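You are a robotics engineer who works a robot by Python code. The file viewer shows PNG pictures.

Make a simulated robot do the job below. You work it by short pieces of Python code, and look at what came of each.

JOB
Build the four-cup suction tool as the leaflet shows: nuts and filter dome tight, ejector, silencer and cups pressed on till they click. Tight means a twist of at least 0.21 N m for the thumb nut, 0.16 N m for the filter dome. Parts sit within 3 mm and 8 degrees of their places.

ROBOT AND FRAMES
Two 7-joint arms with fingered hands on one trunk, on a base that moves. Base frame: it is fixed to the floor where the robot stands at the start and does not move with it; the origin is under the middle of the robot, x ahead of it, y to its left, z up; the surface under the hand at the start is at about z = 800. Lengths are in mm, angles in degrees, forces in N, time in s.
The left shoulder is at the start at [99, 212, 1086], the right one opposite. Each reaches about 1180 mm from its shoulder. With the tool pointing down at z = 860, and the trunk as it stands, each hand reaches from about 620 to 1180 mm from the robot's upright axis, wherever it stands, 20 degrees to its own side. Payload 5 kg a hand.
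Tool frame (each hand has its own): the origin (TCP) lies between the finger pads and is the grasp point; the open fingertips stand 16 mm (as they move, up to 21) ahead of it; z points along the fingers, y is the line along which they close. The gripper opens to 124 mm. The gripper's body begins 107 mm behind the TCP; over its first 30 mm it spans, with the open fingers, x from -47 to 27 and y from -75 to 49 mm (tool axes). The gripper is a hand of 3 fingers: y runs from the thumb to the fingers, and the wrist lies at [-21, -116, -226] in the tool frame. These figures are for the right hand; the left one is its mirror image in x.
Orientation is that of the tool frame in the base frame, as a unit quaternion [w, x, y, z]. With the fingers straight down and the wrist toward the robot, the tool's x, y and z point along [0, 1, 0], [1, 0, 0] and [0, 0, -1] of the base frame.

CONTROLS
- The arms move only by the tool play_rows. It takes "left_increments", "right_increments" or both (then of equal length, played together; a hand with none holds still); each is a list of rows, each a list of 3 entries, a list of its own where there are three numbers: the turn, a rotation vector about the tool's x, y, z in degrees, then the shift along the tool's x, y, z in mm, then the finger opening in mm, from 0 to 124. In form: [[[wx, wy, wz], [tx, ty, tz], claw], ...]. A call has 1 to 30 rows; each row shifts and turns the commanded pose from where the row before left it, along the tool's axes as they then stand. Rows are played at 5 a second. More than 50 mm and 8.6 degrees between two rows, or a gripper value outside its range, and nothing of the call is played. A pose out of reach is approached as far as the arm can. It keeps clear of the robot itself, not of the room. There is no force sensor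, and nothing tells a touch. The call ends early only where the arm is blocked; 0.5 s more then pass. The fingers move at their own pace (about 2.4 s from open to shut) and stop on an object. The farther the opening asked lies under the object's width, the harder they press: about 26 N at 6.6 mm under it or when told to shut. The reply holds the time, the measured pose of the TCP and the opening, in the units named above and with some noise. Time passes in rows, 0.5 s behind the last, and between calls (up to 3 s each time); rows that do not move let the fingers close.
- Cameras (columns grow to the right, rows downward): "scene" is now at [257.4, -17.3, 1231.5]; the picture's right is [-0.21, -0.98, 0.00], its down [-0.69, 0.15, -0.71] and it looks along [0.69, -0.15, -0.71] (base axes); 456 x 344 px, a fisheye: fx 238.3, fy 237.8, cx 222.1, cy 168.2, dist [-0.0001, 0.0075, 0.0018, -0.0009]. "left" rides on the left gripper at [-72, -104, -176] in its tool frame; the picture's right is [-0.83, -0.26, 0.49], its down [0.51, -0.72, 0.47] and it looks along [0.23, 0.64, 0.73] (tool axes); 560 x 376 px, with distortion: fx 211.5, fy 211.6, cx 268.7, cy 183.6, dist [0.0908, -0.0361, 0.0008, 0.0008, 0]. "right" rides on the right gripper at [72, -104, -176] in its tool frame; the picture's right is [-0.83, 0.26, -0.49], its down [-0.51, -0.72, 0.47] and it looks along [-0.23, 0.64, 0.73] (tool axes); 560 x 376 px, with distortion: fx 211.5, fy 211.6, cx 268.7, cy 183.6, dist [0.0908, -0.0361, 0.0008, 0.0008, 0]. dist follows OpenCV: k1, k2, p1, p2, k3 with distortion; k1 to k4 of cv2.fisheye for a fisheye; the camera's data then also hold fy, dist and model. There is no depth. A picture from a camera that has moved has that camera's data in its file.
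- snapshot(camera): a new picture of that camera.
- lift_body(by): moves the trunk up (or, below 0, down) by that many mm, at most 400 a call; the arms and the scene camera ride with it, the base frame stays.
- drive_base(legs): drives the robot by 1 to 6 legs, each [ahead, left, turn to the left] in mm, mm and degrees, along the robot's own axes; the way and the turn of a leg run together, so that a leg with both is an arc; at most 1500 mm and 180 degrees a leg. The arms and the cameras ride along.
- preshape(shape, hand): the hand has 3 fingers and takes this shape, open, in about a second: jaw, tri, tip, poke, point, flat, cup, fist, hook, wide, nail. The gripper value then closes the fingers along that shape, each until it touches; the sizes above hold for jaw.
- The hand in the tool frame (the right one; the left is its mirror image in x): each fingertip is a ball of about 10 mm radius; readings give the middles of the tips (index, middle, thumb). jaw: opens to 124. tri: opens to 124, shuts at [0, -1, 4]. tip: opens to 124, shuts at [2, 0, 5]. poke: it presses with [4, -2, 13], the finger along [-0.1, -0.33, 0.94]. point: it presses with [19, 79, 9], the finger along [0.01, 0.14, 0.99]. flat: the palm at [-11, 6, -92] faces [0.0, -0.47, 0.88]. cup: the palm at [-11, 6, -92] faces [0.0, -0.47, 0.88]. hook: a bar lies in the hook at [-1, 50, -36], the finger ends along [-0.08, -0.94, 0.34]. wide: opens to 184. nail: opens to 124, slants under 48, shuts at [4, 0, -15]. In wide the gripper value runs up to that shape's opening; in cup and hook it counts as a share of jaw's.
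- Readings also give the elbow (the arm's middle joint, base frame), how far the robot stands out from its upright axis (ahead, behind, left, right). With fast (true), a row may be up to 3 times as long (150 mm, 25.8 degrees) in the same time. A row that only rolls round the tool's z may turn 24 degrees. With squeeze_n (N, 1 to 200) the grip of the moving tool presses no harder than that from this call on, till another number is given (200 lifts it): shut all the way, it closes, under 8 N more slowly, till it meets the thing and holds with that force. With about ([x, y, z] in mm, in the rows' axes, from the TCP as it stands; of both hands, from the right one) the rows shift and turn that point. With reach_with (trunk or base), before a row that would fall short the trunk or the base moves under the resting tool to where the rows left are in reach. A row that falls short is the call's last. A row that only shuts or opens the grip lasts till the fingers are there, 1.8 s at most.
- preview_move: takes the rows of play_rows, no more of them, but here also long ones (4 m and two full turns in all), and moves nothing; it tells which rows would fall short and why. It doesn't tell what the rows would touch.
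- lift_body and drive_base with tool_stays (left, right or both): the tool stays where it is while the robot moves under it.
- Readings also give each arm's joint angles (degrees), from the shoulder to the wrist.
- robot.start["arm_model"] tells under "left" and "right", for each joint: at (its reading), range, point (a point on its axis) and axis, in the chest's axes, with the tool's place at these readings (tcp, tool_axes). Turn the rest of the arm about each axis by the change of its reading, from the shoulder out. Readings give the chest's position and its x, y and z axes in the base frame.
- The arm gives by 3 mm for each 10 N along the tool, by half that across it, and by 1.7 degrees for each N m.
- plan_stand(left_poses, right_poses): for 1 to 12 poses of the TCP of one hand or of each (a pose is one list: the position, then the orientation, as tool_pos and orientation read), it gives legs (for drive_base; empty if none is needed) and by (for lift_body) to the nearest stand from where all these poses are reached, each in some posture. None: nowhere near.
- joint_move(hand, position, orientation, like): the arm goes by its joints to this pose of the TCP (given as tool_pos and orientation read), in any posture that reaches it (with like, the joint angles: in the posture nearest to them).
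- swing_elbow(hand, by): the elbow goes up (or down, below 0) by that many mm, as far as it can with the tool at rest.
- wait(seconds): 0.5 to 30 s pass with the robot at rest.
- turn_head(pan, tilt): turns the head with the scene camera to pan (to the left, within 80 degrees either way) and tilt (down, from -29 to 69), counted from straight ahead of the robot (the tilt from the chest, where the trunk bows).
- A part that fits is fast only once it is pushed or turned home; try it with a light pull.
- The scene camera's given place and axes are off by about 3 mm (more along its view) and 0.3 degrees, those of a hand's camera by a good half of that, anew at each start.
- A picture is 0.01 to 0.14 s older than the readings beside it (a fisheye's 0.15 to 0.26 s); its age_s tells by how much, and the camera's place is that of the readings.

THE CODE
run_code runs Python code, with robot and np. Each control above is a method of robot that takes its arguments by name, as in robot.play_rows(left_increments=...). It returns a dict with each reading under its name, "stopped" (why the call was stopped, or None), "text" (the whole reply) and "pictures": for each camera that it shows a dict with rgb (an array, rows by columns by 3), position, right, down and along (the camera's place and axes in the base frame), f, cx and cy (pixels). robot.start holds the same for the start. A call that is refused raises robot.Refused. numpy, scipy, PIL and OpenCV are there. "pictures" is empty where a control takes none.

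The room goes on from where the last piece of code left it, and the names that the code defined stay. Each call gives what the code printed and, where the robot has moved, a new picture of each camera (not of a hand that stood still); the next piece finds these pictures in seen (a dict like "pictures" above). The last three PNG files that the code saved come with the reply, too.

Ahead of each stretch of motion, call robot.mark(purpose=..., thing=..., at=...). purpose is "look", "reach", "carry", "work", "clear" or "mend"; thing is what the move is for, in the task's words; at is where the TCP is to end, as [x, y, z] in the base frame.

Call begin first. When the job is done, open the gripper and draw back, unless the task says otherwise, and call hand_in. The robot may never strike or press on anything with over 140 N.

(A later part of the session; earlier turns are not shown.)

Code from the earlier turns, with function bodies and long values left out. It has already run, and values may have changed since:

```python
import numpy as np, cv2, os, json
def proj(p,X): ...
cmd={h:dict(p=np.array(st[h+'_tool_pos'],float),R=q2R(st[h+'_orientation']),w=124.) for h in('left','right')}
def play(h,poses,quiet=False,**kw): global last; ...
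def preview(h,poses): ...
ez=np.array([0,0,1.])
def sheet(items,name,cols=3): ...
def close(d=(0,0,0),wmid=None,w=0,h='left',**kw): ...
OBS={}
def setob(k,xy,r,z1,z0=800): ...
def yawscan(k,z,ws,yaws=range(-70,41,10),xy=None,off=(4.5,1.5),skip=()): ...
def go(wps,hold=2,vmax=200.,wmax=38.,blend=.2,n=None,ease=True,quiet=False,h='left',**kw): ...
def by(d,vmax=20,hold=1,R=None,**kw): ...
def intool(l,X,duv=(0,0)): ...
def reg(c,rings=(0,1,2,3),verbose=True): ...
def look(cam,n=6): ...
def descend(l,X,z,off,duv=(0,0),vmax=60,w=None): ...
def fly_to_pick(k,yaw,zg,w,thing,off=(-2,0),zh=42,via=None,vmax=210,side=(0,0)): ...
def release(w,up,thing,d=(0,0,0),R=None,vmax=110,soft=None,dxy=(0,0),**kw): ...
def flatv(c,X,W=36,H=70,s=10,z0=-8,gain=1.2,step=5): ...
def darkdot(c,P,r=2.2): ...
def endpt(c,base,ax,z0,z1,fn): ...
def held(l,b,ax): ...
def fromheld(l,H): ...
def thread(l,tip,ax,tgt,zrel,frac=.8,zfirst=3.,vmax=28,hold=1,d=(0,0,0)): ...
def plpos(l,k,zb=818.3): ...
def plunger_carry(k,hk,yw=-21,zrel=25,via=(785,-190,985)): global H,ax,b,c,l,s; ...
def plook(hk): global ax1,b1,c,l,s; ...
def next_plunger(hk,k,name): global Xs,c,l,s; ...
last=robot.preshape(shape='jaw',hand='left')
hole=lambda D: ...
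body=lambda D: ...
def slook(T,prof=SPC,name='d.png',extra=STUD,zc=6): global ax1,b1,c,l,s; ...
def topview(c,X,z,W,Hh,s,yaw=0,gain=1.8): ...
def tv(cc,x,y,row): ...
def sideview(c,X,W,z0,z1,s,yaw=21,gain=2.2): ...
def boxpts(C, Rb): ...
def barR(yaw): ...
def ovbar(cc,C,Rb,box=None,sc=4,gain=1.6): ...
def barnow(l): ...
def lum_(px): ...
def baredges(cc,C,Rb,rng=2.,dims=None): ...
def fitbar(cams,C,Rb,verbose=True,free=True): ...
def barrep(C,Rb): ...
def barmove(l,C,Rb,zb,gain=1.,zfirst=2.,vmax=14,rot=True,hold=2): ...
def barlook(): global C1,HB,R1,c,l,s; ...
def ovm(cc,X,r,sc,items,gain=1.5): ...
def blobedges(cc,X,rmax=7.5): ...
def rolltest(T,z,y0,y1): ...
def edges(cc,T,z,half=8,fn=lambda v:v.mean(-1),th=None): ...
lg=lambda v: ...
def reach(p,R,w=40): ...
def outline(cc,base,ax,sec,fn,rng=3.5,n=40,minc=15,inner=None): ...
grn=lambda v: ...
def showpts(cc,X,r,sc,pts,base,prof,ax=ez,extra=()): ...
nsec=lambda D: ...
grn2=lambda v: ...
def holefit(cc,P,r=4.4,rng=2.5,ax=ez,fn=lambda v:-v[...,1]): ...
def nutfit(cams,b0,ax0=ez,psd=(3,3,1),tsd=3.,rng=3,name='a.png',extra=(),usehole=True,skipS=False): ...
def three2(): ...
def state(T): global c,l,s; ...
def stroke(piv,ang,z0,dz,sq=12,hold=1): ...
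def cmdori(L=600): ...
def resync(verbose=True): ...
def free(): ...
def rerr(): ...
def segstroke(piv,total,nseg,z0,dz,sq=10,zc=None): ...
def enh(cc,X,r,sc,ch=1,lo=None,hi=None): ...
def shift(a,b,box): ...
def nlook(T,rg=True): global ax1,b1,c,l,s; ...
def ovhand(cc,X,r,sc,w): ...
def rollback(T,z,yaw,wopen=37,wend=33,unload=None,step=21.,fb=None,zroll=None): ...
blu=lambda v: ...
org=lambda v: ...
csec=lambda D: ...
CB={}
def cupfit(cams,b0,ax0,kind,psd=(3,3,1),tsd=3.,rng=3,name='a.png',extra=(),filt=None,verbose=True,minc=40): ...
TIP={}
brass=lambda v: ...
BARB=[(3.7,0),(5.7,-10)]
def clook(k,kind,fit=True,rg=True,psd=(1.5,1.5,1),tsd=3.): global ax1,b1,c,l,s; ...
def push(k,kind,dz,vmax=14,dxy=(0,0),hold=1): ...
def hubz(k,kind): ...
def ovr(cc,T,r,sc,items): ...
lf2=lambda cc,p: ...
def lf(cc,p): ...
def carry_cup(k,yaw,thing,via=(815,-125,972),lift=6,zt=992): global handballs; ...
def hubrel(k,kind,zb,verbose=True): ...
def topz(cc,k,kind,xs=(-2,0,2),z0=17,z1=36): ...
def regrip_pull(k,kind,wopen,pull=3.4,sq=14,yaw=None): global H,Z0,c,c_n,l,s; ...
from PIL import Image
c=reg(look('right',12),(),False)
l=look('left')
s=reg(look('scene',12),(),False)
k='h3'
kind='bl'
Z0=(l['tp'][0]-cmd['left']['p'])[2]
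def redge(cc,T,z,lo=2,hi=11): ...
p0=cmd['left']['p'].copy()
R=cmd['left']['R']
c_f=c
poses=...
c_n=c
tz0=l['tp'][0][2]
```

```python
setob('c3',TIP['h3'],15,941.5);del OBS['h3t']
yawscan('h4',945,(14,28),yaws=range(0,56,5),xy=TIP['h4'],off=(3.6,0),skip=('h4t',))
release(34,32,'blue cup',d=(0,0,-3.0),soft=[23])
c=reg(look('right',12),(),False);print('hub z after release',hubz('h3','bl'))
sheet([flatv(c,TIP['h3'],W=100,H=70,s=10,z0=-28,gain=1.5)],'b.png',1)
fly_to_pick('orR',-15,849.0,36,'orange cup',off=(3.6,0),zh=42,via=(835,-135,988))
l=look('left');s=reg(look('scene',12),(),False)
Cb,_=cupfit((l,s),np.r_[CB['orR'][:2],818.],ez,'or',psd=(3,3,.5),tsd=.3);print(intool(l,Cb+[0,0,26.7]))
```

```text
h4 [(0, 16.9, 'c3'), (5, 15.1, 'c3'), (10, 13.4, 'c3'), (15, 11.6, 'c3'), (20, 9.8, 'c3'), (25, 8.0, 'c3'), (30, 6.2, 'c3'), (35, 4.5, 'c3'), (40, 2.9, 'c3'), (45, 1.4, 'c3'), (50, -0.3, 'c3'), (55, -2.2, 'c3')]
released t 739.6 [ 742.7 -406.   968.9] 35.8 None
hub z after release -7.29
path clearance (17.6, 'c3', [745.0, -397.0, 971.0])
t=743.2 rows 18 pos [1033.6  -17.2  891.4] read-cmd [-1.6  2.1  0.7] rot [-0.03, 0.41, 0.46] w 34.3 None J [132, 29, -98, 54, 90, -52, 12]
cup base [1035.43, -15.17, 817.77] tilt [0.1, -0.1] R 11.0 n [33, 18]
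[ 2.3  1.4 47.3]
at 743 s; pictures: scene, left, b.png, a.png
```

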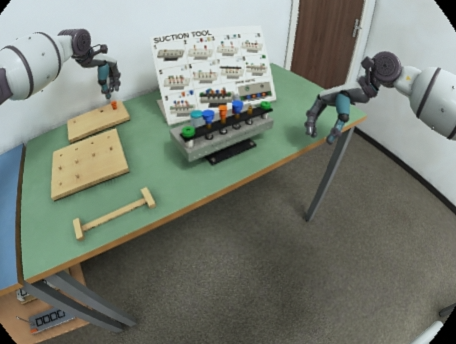

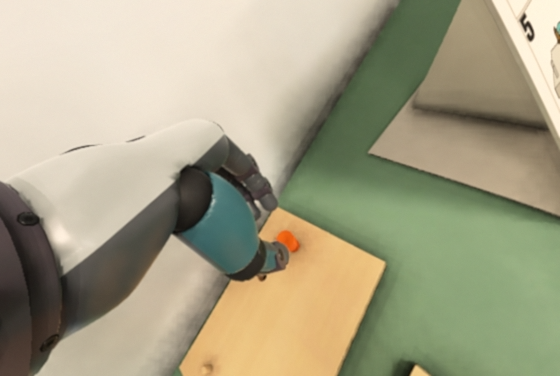

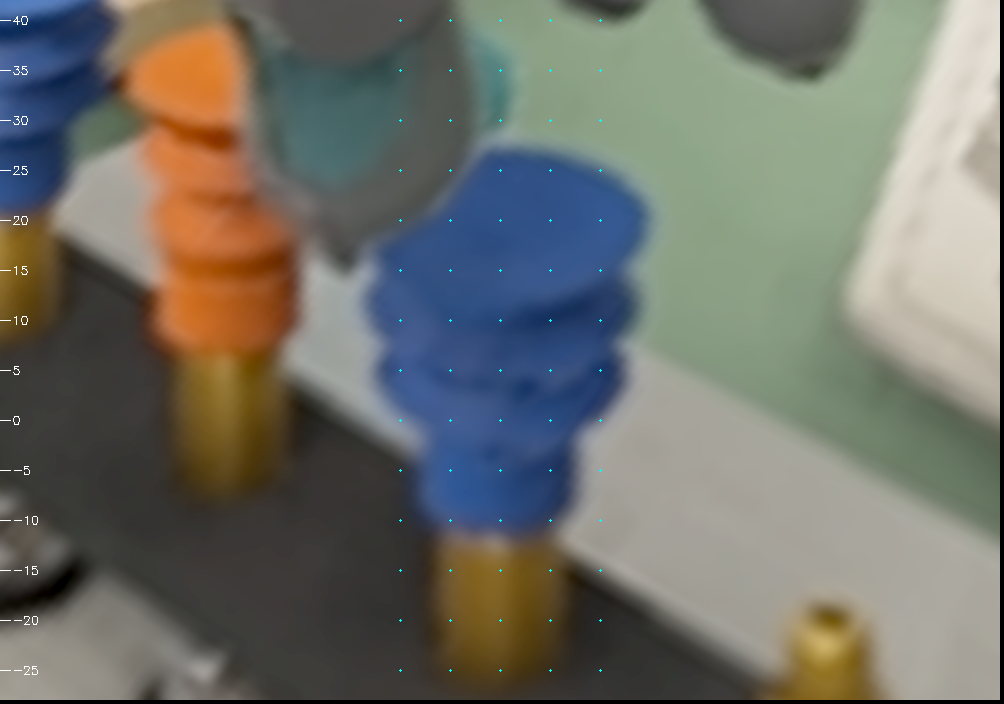

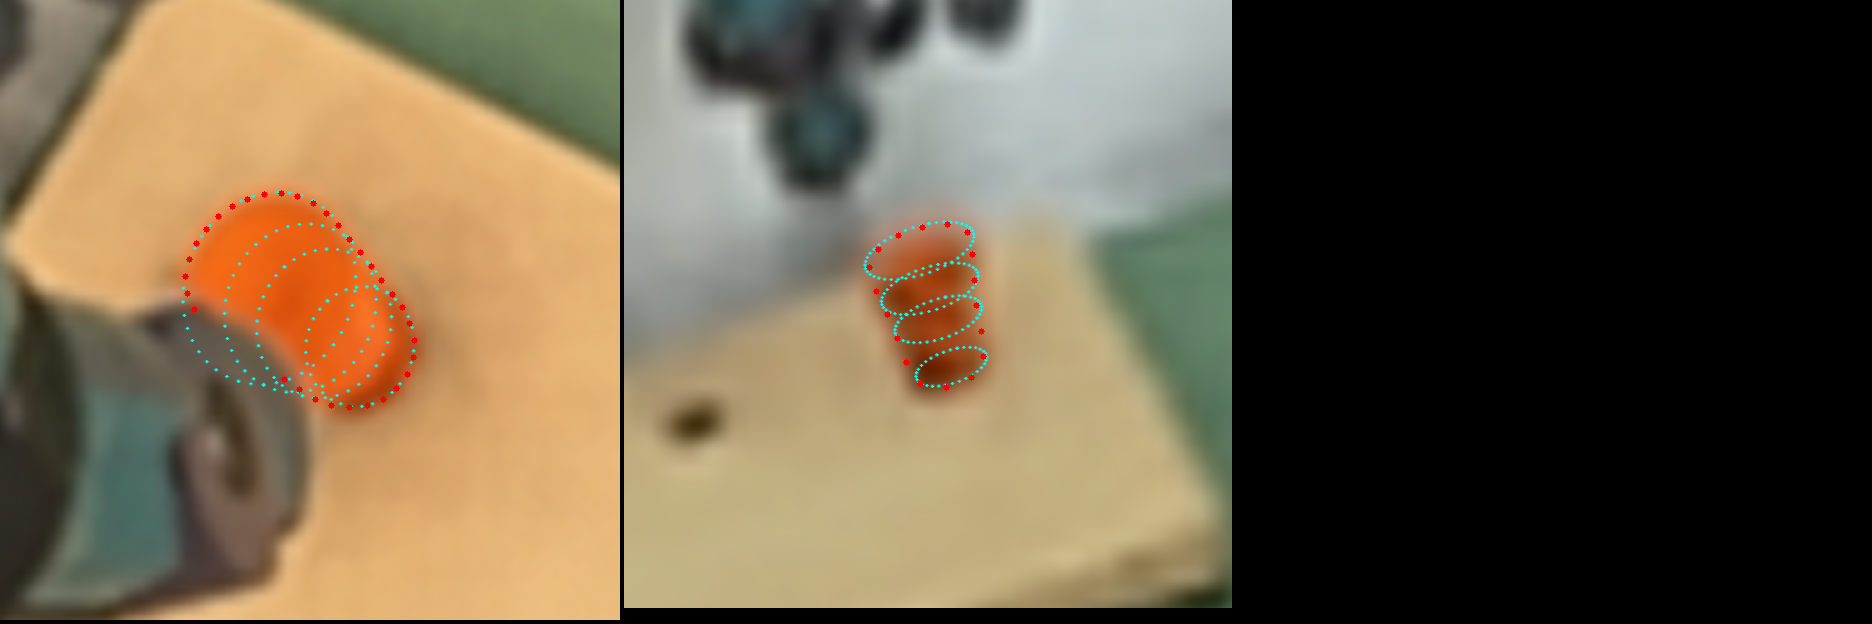

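```python
descend(l,Cb+[0,0,26.7],849.7,(3.4,0.6),w=30)
l=look('left');s=reg(look('scene',12),(),False)
Cb2,_=cupfit((l,s),Cb,ez,'or',psd=(2,2,.4),tsd=.3,filt=lf);print(intool(l,Cb2+[0,0,26.7]),intool(l,Cb+[0,0,26.7]),last['left_fingertips'],l['tp'][0]-cmd['left']['p'])
```

```text
part in tool [ 2.3  1.4 47.3] shift [ 0.5 -1.3  0. ] -42.0
t=744.7 rows 7 pos [1036.4  -22.2  848.9] read-cmd [ 0.8 -1.7  0.3] rot [0.11, 0.23, -0.11] w 28.9 None J [129, 29, -99, 54, 90, -49, 12]
cup base [1036.25, -15.33, 817.8] tilt [0.0, -0.0] R 11.2 n [12, 2]
[ 6.  -1.5  4.6] [ 6.  -2.4  4.7] [[-7.1, 24.7, 4.6], [16.3, 25.3, 4.8], [0.2, -25.5, 2.9]] [ 0.6 -1.1  0.5]
at 745 s; pictures: scene, left, a.png
```

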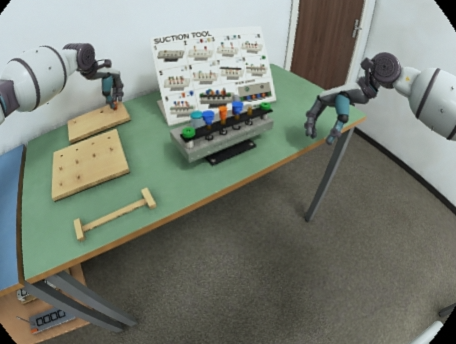

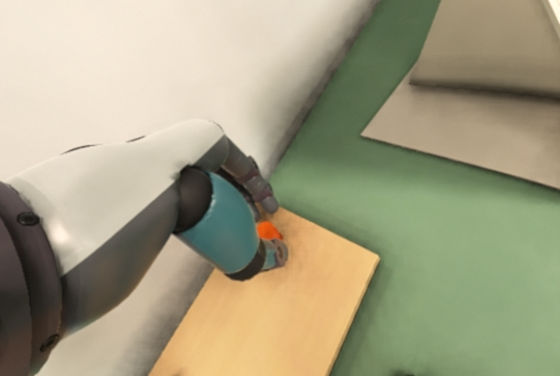

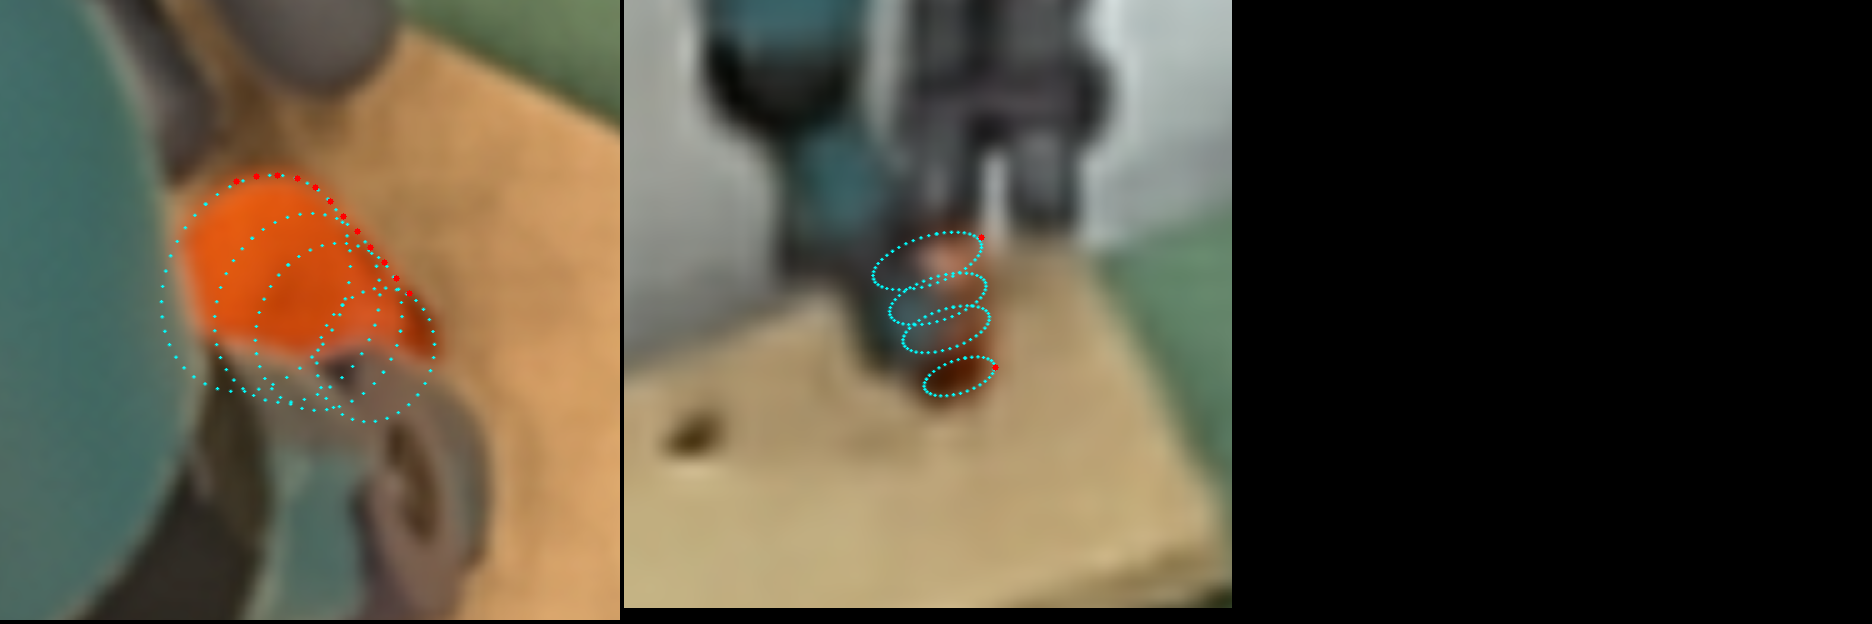

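```python
d=cmd['left']['R']@np.array([1.7,-1.6,0]);go([(cmd['left']['p']+d+[0,0,.7],None,24)],vmax=12,hold=1)
l=look('left');s=reg(look('scene',12),(),False)
Cb2,_=cupfit((l,s),Cb,ez,'or',psd=(2,2,.4),tsd=.3,filt=lf);print(intool(l,Cb2+[0,0,26.7]),intool(l,Cb+[0,0,26.7]),last['left_fingertips'],l['tp'][0]-cmd['left']['p'])
```

```text
t=746.0 rows 4 pos [1034.2  -19.9  848.9] read-cmd [-0.3 -1.4 -0.4] rot [0.11, 0.23, -0.11] w 23.2 None J [129, 29, -99, 54, 89, -49, 12]
cup base [1035.7, -15.5, 817.79] tilt [-0.0, 0.0] R 11.2 n [15, 4]
[3.6 0.6 4.9] [3.8 0.3 4.9] [[-7.6, 20.9, 4.7], [15.6, 22.2, 4.9], [1.0, -23.8, 4.0]] [-0.3 -0.3  0. ]
at 746 s; pictures: scene, left, a.png
```

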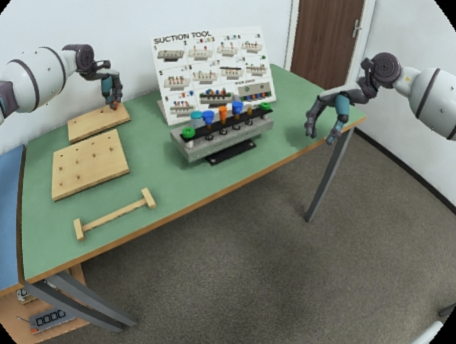

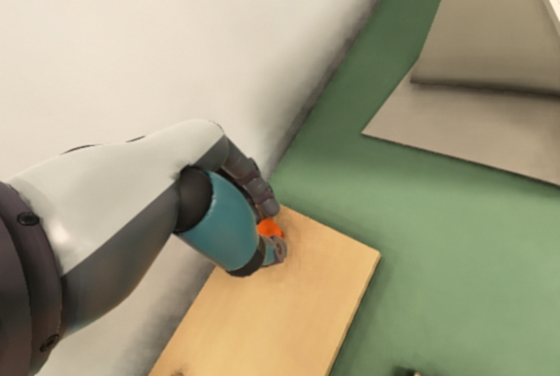

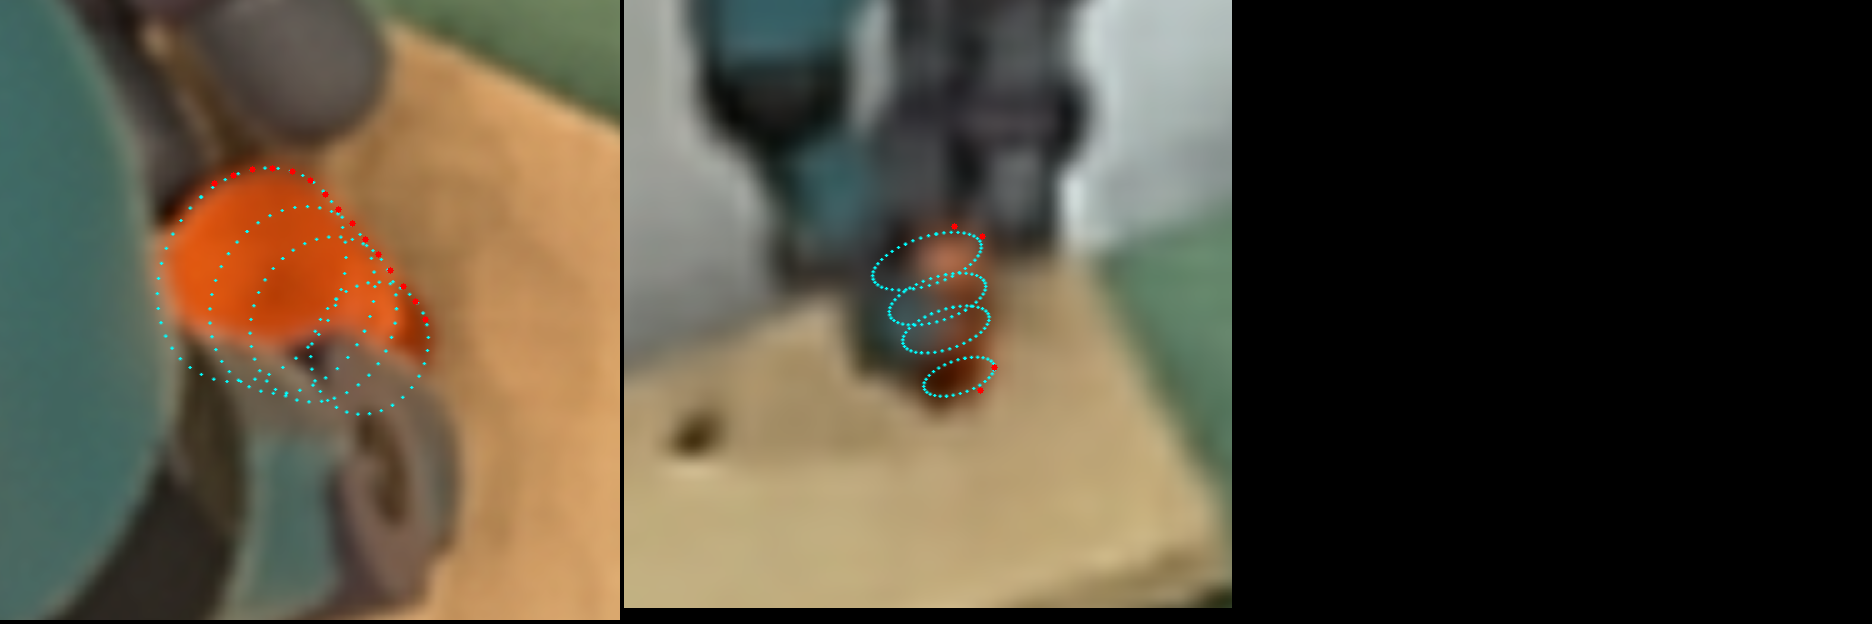

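```python
close(squeeze_n=7)
l=look('left');s=reg(look('scene',12),(),False)
Cb3,ax3=cupfit((l,s),Cb2,ez,'or',psd=(1.5,1.5,.6),tsd=2,filt=lf,name='b.png');print(held(l,Cb3,ax3));H=held(l,Cb3,ax3)
assert 12<last['left_width']<19 and np.degrees(np.hypot(*ax3[:2]))<6
del OBS['orR']
robot.mark(purpose='carry',thing='orange cup',at=[755,-443,946])
by((0,0,14),vmax=45,hold=0,squeeze_n=20)
l=look('left');s=reg(look('scene',12),(),False)
b1,ax1=fromheld(l,H);b1,ax1=cupfit((l,s),b1,ax1,'or',psd=(2,2,1),tsd=3,filt=lf);print(held(l,b1,ax1),np.degrees(held(l,b1,ax1)[1]),last['left_width'],last['left_fingertips'])
```

```text
t=747.2 closed pos [1034.2  -20.   848.9] bias [-0.3 -1.5 -0.4] w 14.2 tips [[-9.3, 15.3, 5.1], [15.8, 18.4, 5.0], [0.3, -17.5, 2.6]] None
cup base [1036.13, -16.11, 817.8] tilt [-0.0, 1.0] R 11.2 n [14, 3]
(array([ 3.1,  1.3, 31.5]), array([ 0., -0., -1.]))
t=748.3 rows 4 pos [1033.4  -17.9  862.7] read-cmd [-1.1  0.6 -0.6] rot [0.11, 0.23, -0.11] w 14.0 None J [130, 29, -98, 54, 89, -50, 12]
cup base [1036.21, -15.17, 830.38] tilt [0.1, 4.5] R 11.1 n [13, 4]
(array([ 2.6,  2.6, 31.9]), array([ 0.1, -0. , -1. ])) [  4.5  -1.2 -57.1] 14.0 [[-8.9, 14.7, 4.6], [15.0, 17.0, 5.2], [-0.9, -15.9, 3.0]]
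at 748 s; pictures: scene, left, b.png, a.png
```

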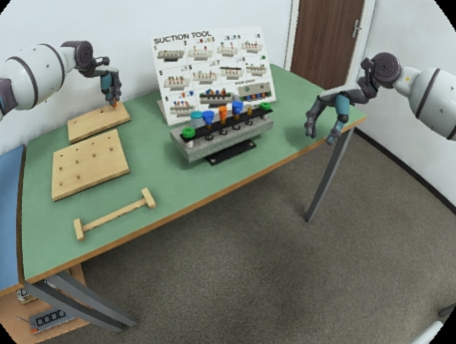

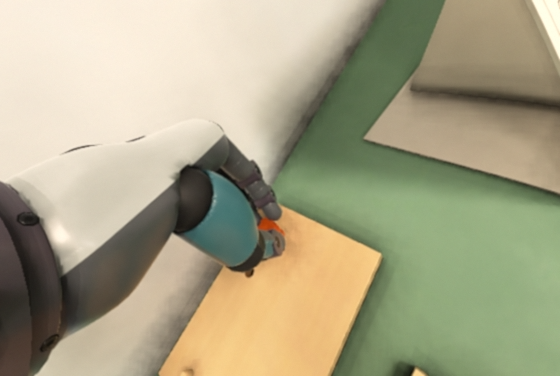

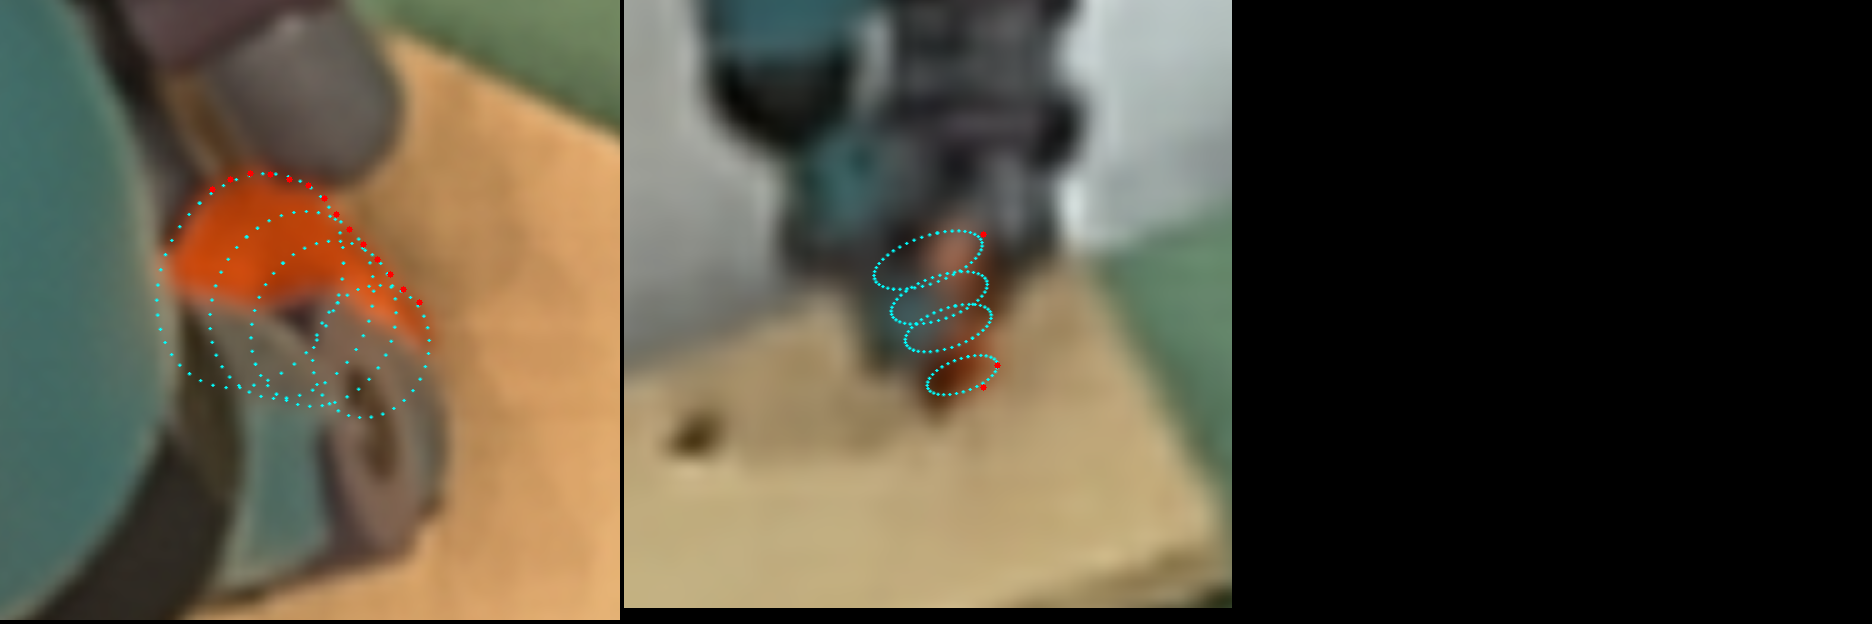

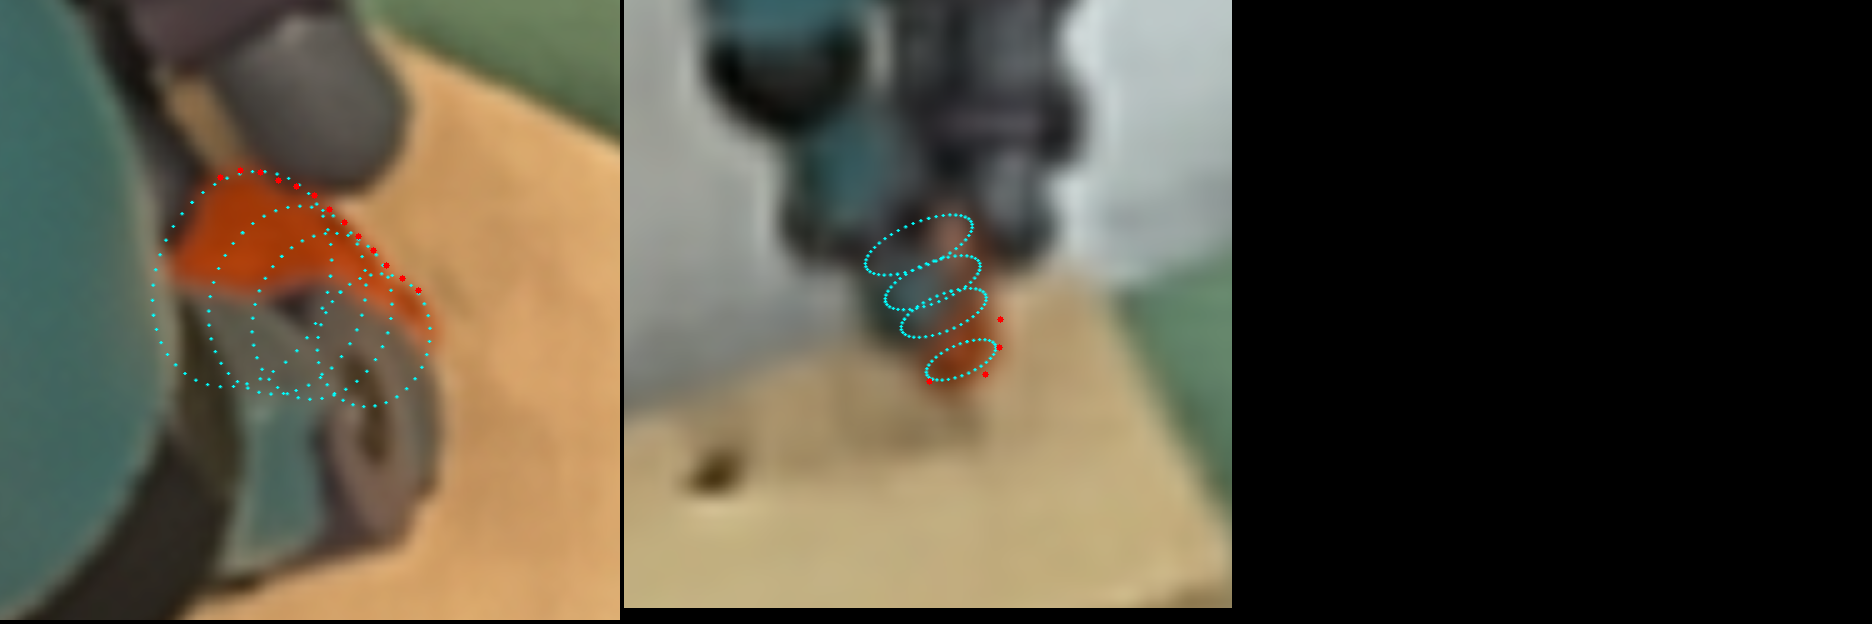

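```python
print(cmd['left']['p'],cmd['left']['w'],last['time'],last['left_width'],last['left_fingertips'])
l_old=l
l=look('left');s=reg(look('scene',12),(),False)
print('tcp',l['tp'][0])
b2,ax2=cupfit((l,s),b1,ax1,'or',psd=(2,2,1),tsd=3,filt=lf);print(held(l,b2,ax2),np.degrees(held(l,b2,ax2)[1]))
def crop(cc,x0=235,y0=195,w=70,h=70,sc=10):
    import cv2
    return cv2.resize(np.clip(cc['rgb'],0,255).astype(np.uint8)[y0:y0+h,x0:x0+w],None,fx=sc,fy=sc,interpolation=cv2.INTER_CUBIC)
Image.fromarray(np.hstack([crop(l_old),crop(l)])).save('b.png')
```

```text
[1034.5  -18.5  863.4] 0.0 748.3 14.0 [[-8.9, 14.7, 4.6], [15.0, 17.0, 5.2], [-0.9, -15.9, 3.0]]
tcp [1033.2  -17.   862.3]
cup base [1036.69, -15.2, 829.96] tilt [0.3, 5.1] R 11.1 n [13, 5]
(array([ 2.7,  3. , 32.4]), array([ 0.1, -0. , -1. ])) [  5.1  -1.3 -57.1]
at 748 s; pictures: a.png, b.png
```

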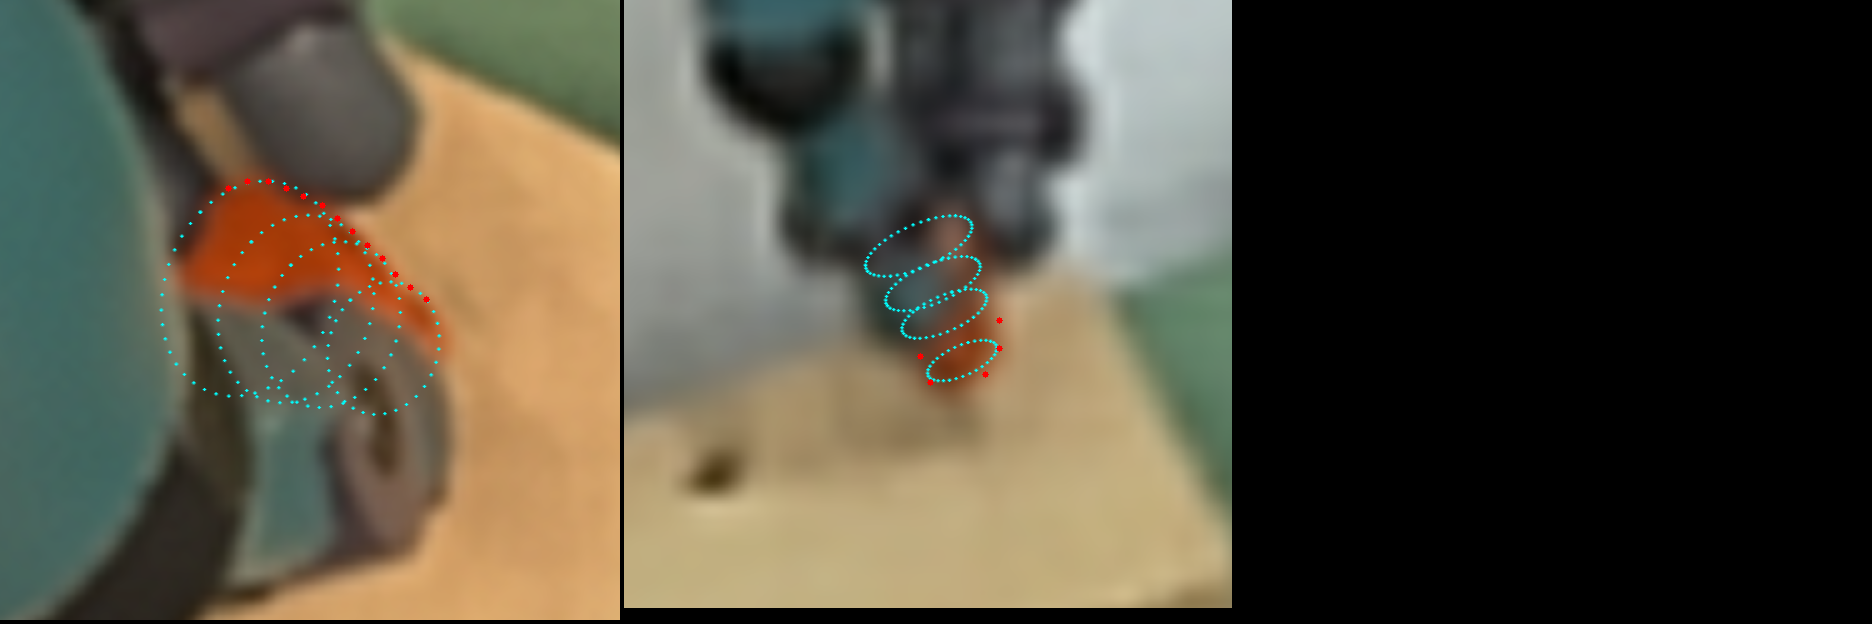

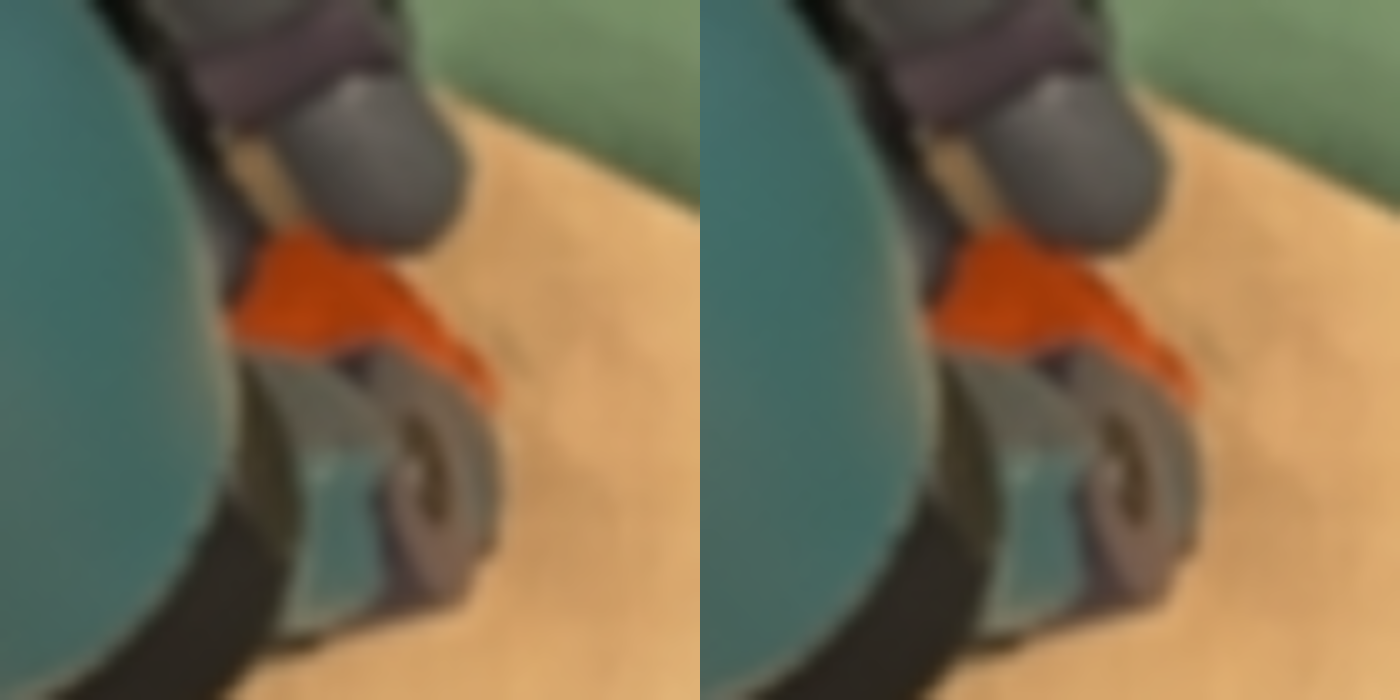

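```python
l_old=l
r=robot.wait(seconds=1.0);print(r['left_width'],r['left_fingertips'])
l=look('left');s=reg(look('scene',12),(),False)
b2,ax2=cupfit((l,s),b1,ax1,'or',psd=(2,2,1),tsd=3,filt=lf);print(held(l,b2,ax2),np.degrees(held(l,b2,ax2)[1]))
Image.fromarray(np.hstack([crop(l_old),crop(l)])).save('b.png')
```

```text
14.0 [[-8.9, 14.7, 4.6], [15.0, 17.0, 5.2], [-0.9, -15.9, 3.0]]
Traceback (most recent call last):
  File "code278", line 13, in cupfit
    sheet([showpts(cc,b+ax*13,*((16,19) if cc['cam']=='scene' else (31,10)),p,b,csec(D),ax,extra=extra) for cc,p in ims],name,3)
           ~~~~~~~^^^^^^^^^^^^^^^^^^^^^^^^^^^^^^^^^^^^^^^^^^^^^^^^^^^^^^^^^^^^^^^^^^^^^^^^^^^^^^^^^^^^^
  File "code227", line 18, in showpts
    im=ovp(cc,base,prof,ax,r=r,sc=sc,ctr=X,extra=extra);_,M=crop(cc,X,r,sc)
  File "code152", line 6, in ovp
    im,M=crop(sharp(cc,amt),base+ax*np.mean([z for _,z in prof]) if ctr is None else ctr,r,sc);im=im.copy()
         ~~~~^^^^^^^^^^^^^^^^^^^^^^^^^^^^^^^^^^^^^^^^^^^^^^^^^^^^^^^^^^^^^^^^^^^^^^^^^^^^^^^^^
  File "code348", line 8, in crop
    return cv2.resize(np.clip(cc['rgb'],0,255).astype(np.uint8)[y0:y0+h,x0:x0+w],None,fx=sc,fy=sc,interpolation=cv2.INTER_CUBIC)
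                      ~~~~~~~~~~~~~~~~~~~~~~~~~~~~~~~~~~~~~~~~~^^^^^^^^^^^^^^^^^
TypeError: only integer scalar arrays can be converted to a scalar index
at 749 s; pictures: scene
```

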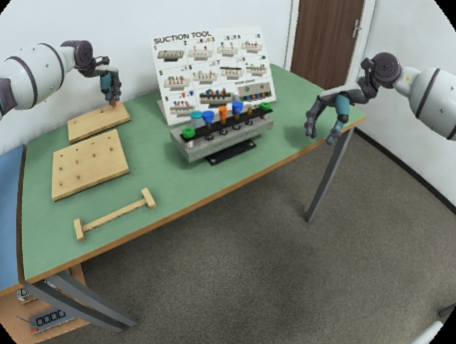

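```python
pcrop=crop
import linecache,re
hits=[]
for fn,v in list(linecache.cache.items()):
    if str(fn).startswith('code') and len(v)>2:
        src=''.join(v[2])
        for m in re.finditer(r'^def crop\(.*?(?=^\S)',src+'\nX',re.S|re.M): hits.append((fn,m.group(0)))
for h_ in hits: print(h_[0]);print(h_[1])
```

```text
code20
code348
at 749 s; pictures: none, as the robot has not moved
```

```python
def crop(c,X,r=40,sc=6):
    uv=proj(c,np.array(X,float));u,v=int(round(uv[0])),int(round(uv[1]))
    M=np.array([[sc,0,sc*(r-u)+(sc-1)/2],[0,sc,sc*(r-v)+(sc-1)/2]],float)
    im=cv2.warpAffine(c['rgb'],M,(2*r*sc,2*r*sc),flags=cv2.INTER_CUBIC)
    return im,M
b2,ax2=cupfit((l,s),b1,ax1,'or',psd=(2,2,1),tsd=3,filt=lf);print(held(l,b2,ax2),np.degrees(held(l,b2,ax2)[1]))
Image.fromarray(np.hstack([pcrop(l_old),pcrop(l)])).save('b.png')
```

```text
cup base [1036.56, -15.28, 829.86] tilt [0.4, 5.1] R 11.2 n [13, 6]
(array([ 2.6,  2.9, 32.3]), array([ 0.1, -0. , -1. ])) [  5.   -1.1 -57.1]
at 749 s; pictures: a.png, b.png
```

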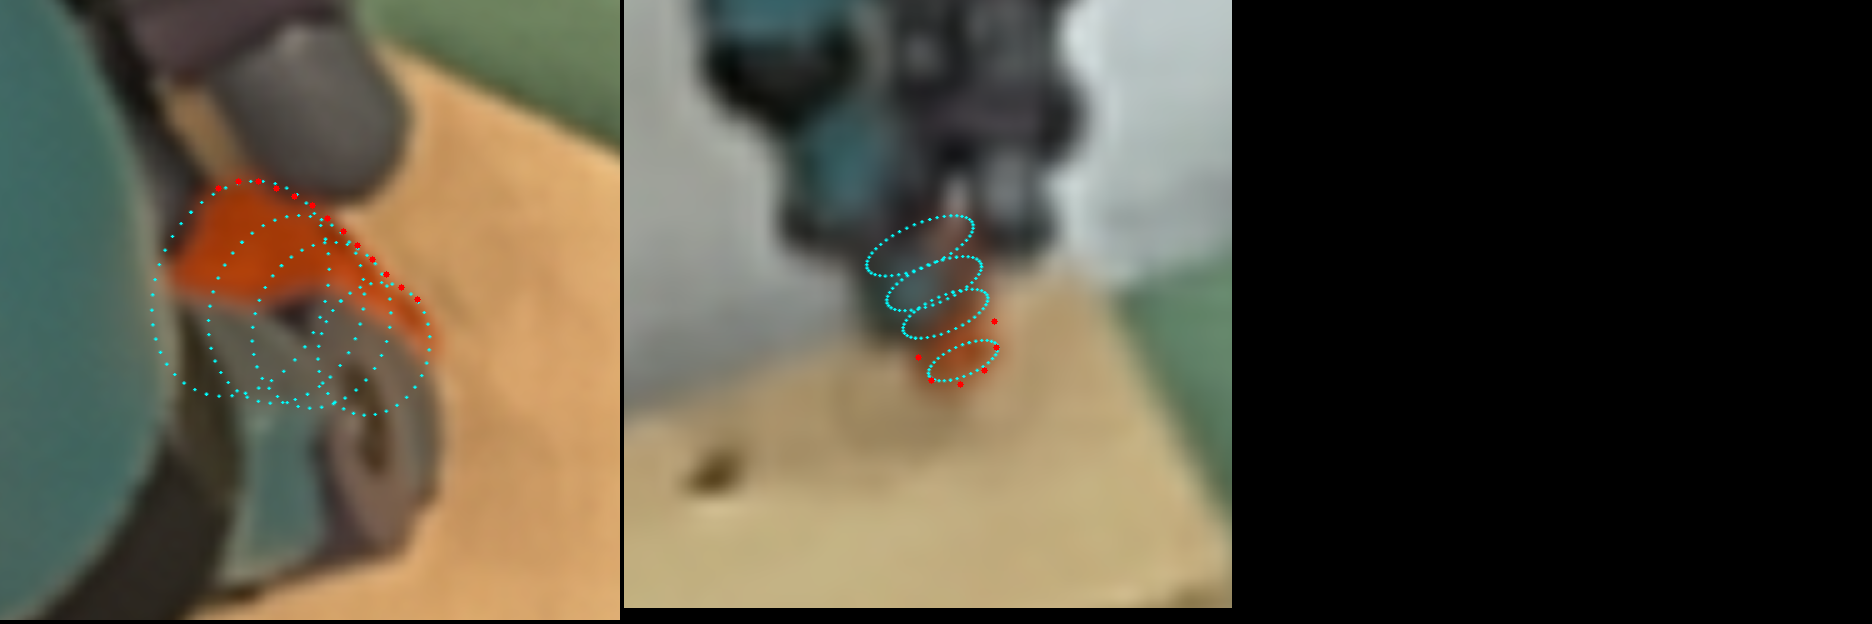

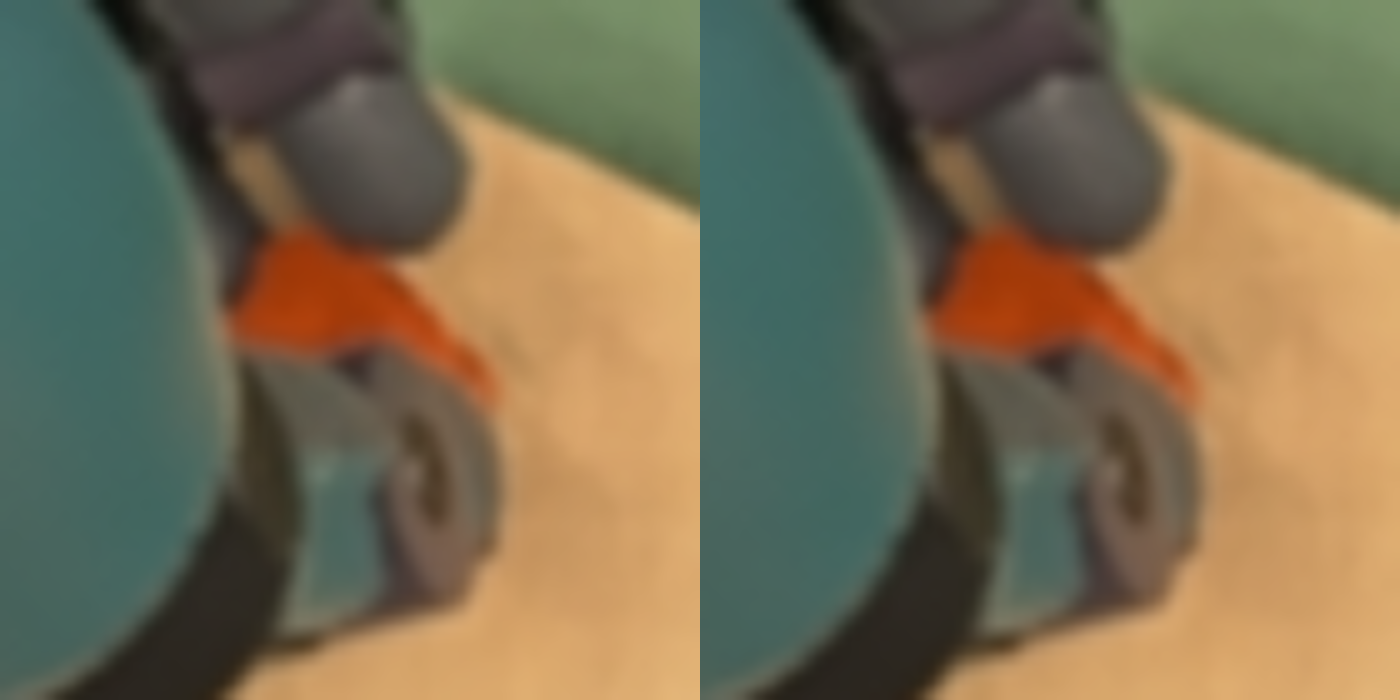

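```python
H=held(l,b2,ax2);H=(H[0]+[0,-.4,0],H[1])
carry_cup('h4',20,'orange cup',via=(835,-150,985),lift=16,zt=1002)
k='h4';kind='or'
clook(k,kind,psd=(2,2,1.5),tsd=5);hubrel(k,kind,(b1-TIP[k])[2])
sheet([flatv(cc,TIP[k],W=50,H=66,s=11,z0=-24,gain=1.6) for cc in(c,s)],'b.png',2)
```

```text
path clearance (12.6, 'c3', [753.0, -442.0, 961.0])
t=753.5 rows 21 pos [ 752.7 -441.8  959.7] read-cmd [ 0.1  0.4 -0.9] rot [-0.07, -0.09, -0.05] w 12.7 None J [148, 2, -104, 88, 77, -87, 105]
tcp [751.18, -440.96, 959.97] tcp-cmd [-1.4  1.2 -0.7]
reg shift [ 0.9 -0.6 -0. ]
rigid [-0.22, 0.98, 5.8] tilt [-2.8  4.3] 12.7 [[-8.6, 12.8, 3.7], [15.0, 17.0, 5.2], [-0.3, -17.1, 3.0]]
cup base [753.03, -437.04, 927.8] tilt [-1.6, 6.2] R 11.1 n [13, 21, 12]
fit [-0.7, 2.17, 5.99] [ 3.9  2.4 32.1]
[('right', -2.18, 15.2, -0.35, 11.4), ('scene', -4.41, 14.6, -2.05, 10.0)] hub rel [0.39, 4.55]
at 754 s; pictures: scene, left, a.png, b.png
```

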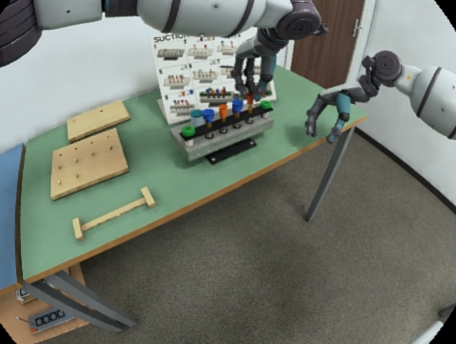

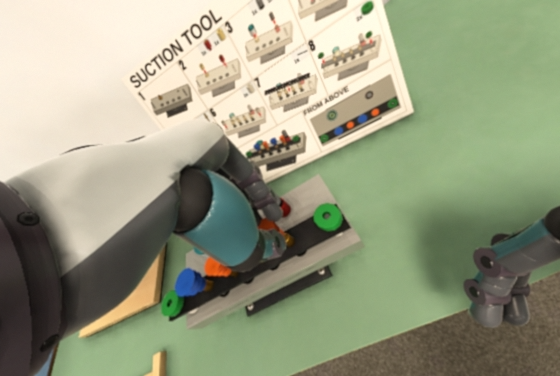

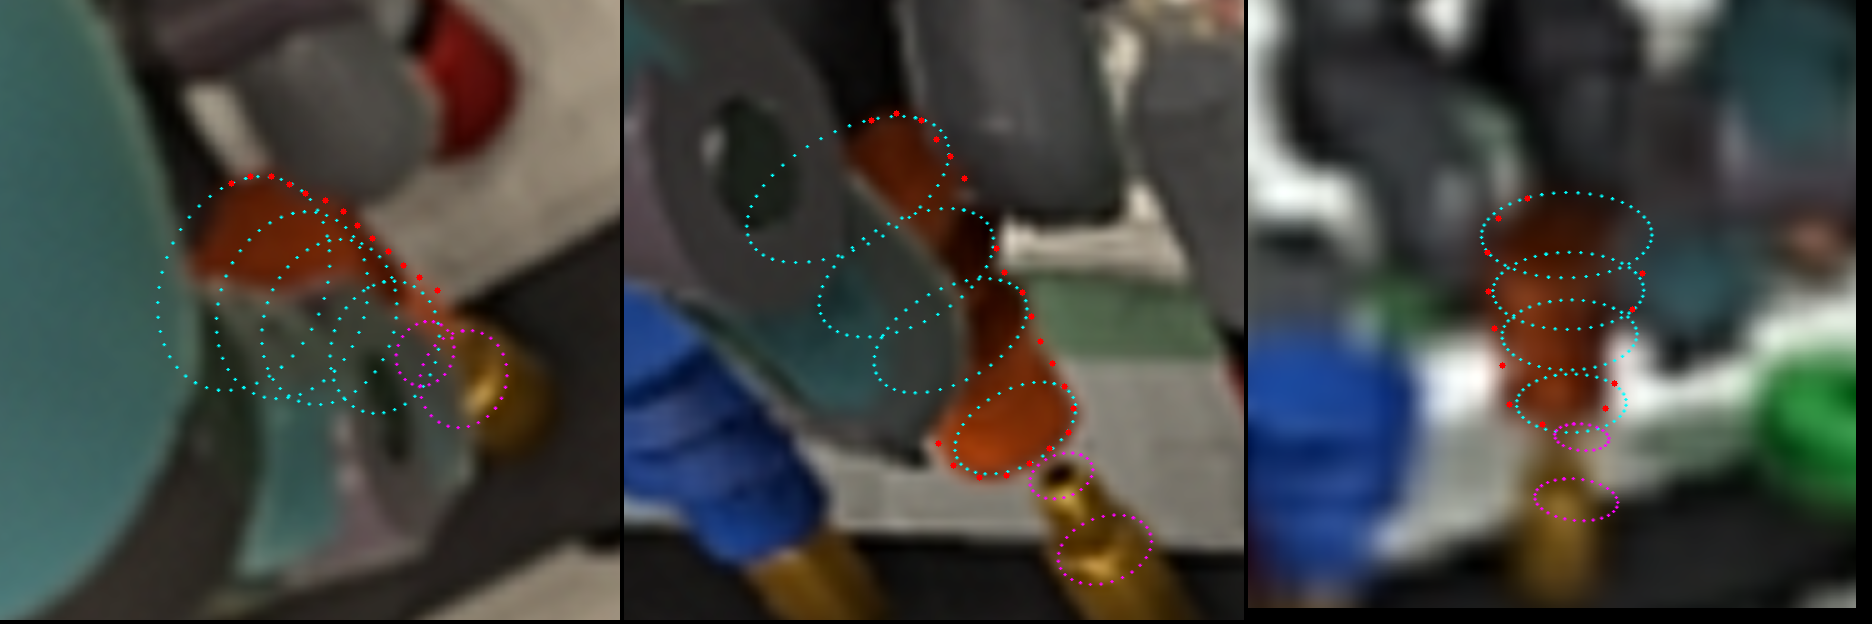

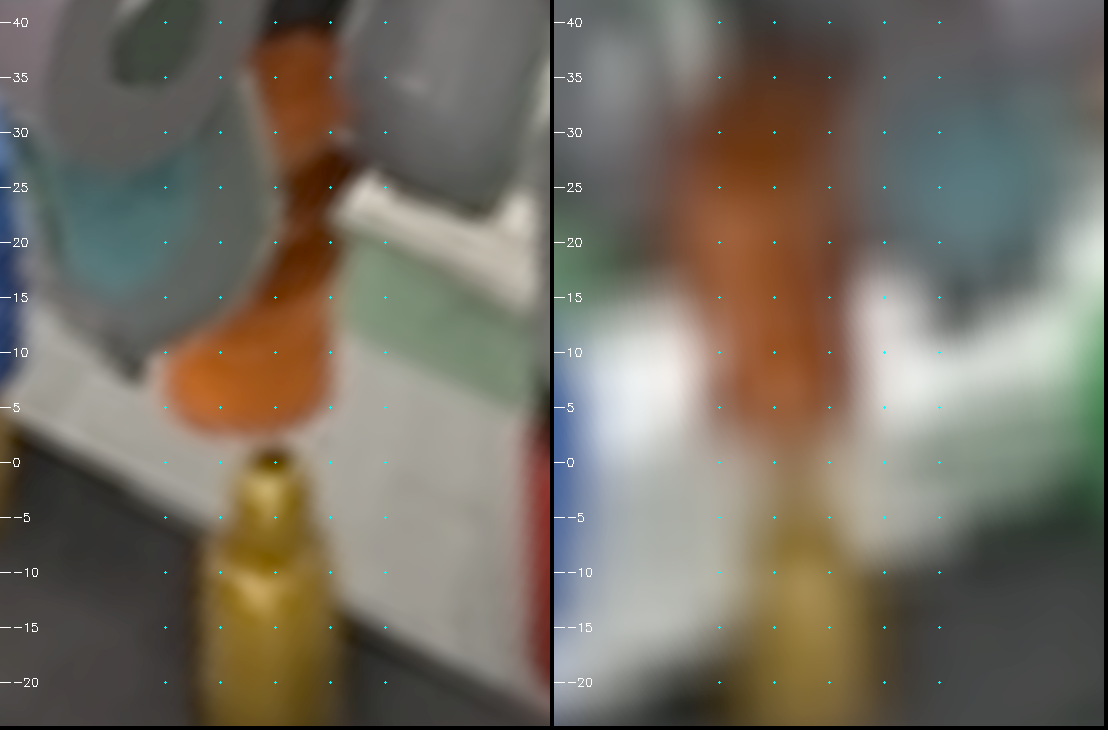

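```python
for kk in ('h1','h2','h3','h4'):
    print(kk,[(cc['cam'],np.round(edges(cc,TIP[kk],-18,half=10,fn=lambda v:np.minimum(brass(v),70))[1:],2).tolist()) for cc in(c,s)])
for cc in(c,s):
    d=TIP[k]-cc['position'];e=np.cross(d,ez);e/=np.linalg.norm(e);print(cc['cam'],np.round(e,3).tolist())
b3,ax3=cupfit((c,s),b1,ez,kind,psd=(2,2,1.5),tsd=5,filt=lf,extra=[(TIP[k],BARB)]);print(b3-TIP[k])
s2=look('scene',16);s3=reg(s2,(),False)
print('raw scene',[np.round(edges(s2,TIP[kk],-18,half=10,fn=lambda v:np.minimum(brass(v),70))[1],2) for kk in TIP],'reg',[np.round(edges(s3,TIP[kk],-18,half=10,fn=lambda v:np.minimum(brass(v),70))[1],2) for kk in TIP])
sheet([flatv(cc,TIP[k],W=44,H=66,s=13,z0=-24,gain=1.9) for cc in(c,s3)],'b.png',2)
```

```text
h1 [('right', [-0.45, 11.39]), ('scene', [-0.08, 11.25])]
h2 [('right', [-0.02, 11.63]), ('scene', [-1.48, 11.15])]
h3 [('right', [0.03, 11.56]), ('scene', [-2.36, 12.13])]
h4 [('right', [-0.39, 11.41]), ('scene', [-2.07, 10.16])]
right [0.858, -0.514, 0.0]
scene [-0.34, -0.94, 0.0]
cup base [753.49, -435.4, 927.1] tilt [-2.8, 3.0] R 11.1 n [21, 13]
[-0.3  3.8  5.3]
raw scene [np.float64(0.45), np.float64(-0.58), np.float64(-1.12), np.float64(-0.47)] reg [np.float64(-0.1), np.float64(-1.53), np.float64(-2.25), np.float64(-2.1)]
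at 754 s; pictures: a.png, b.png
```

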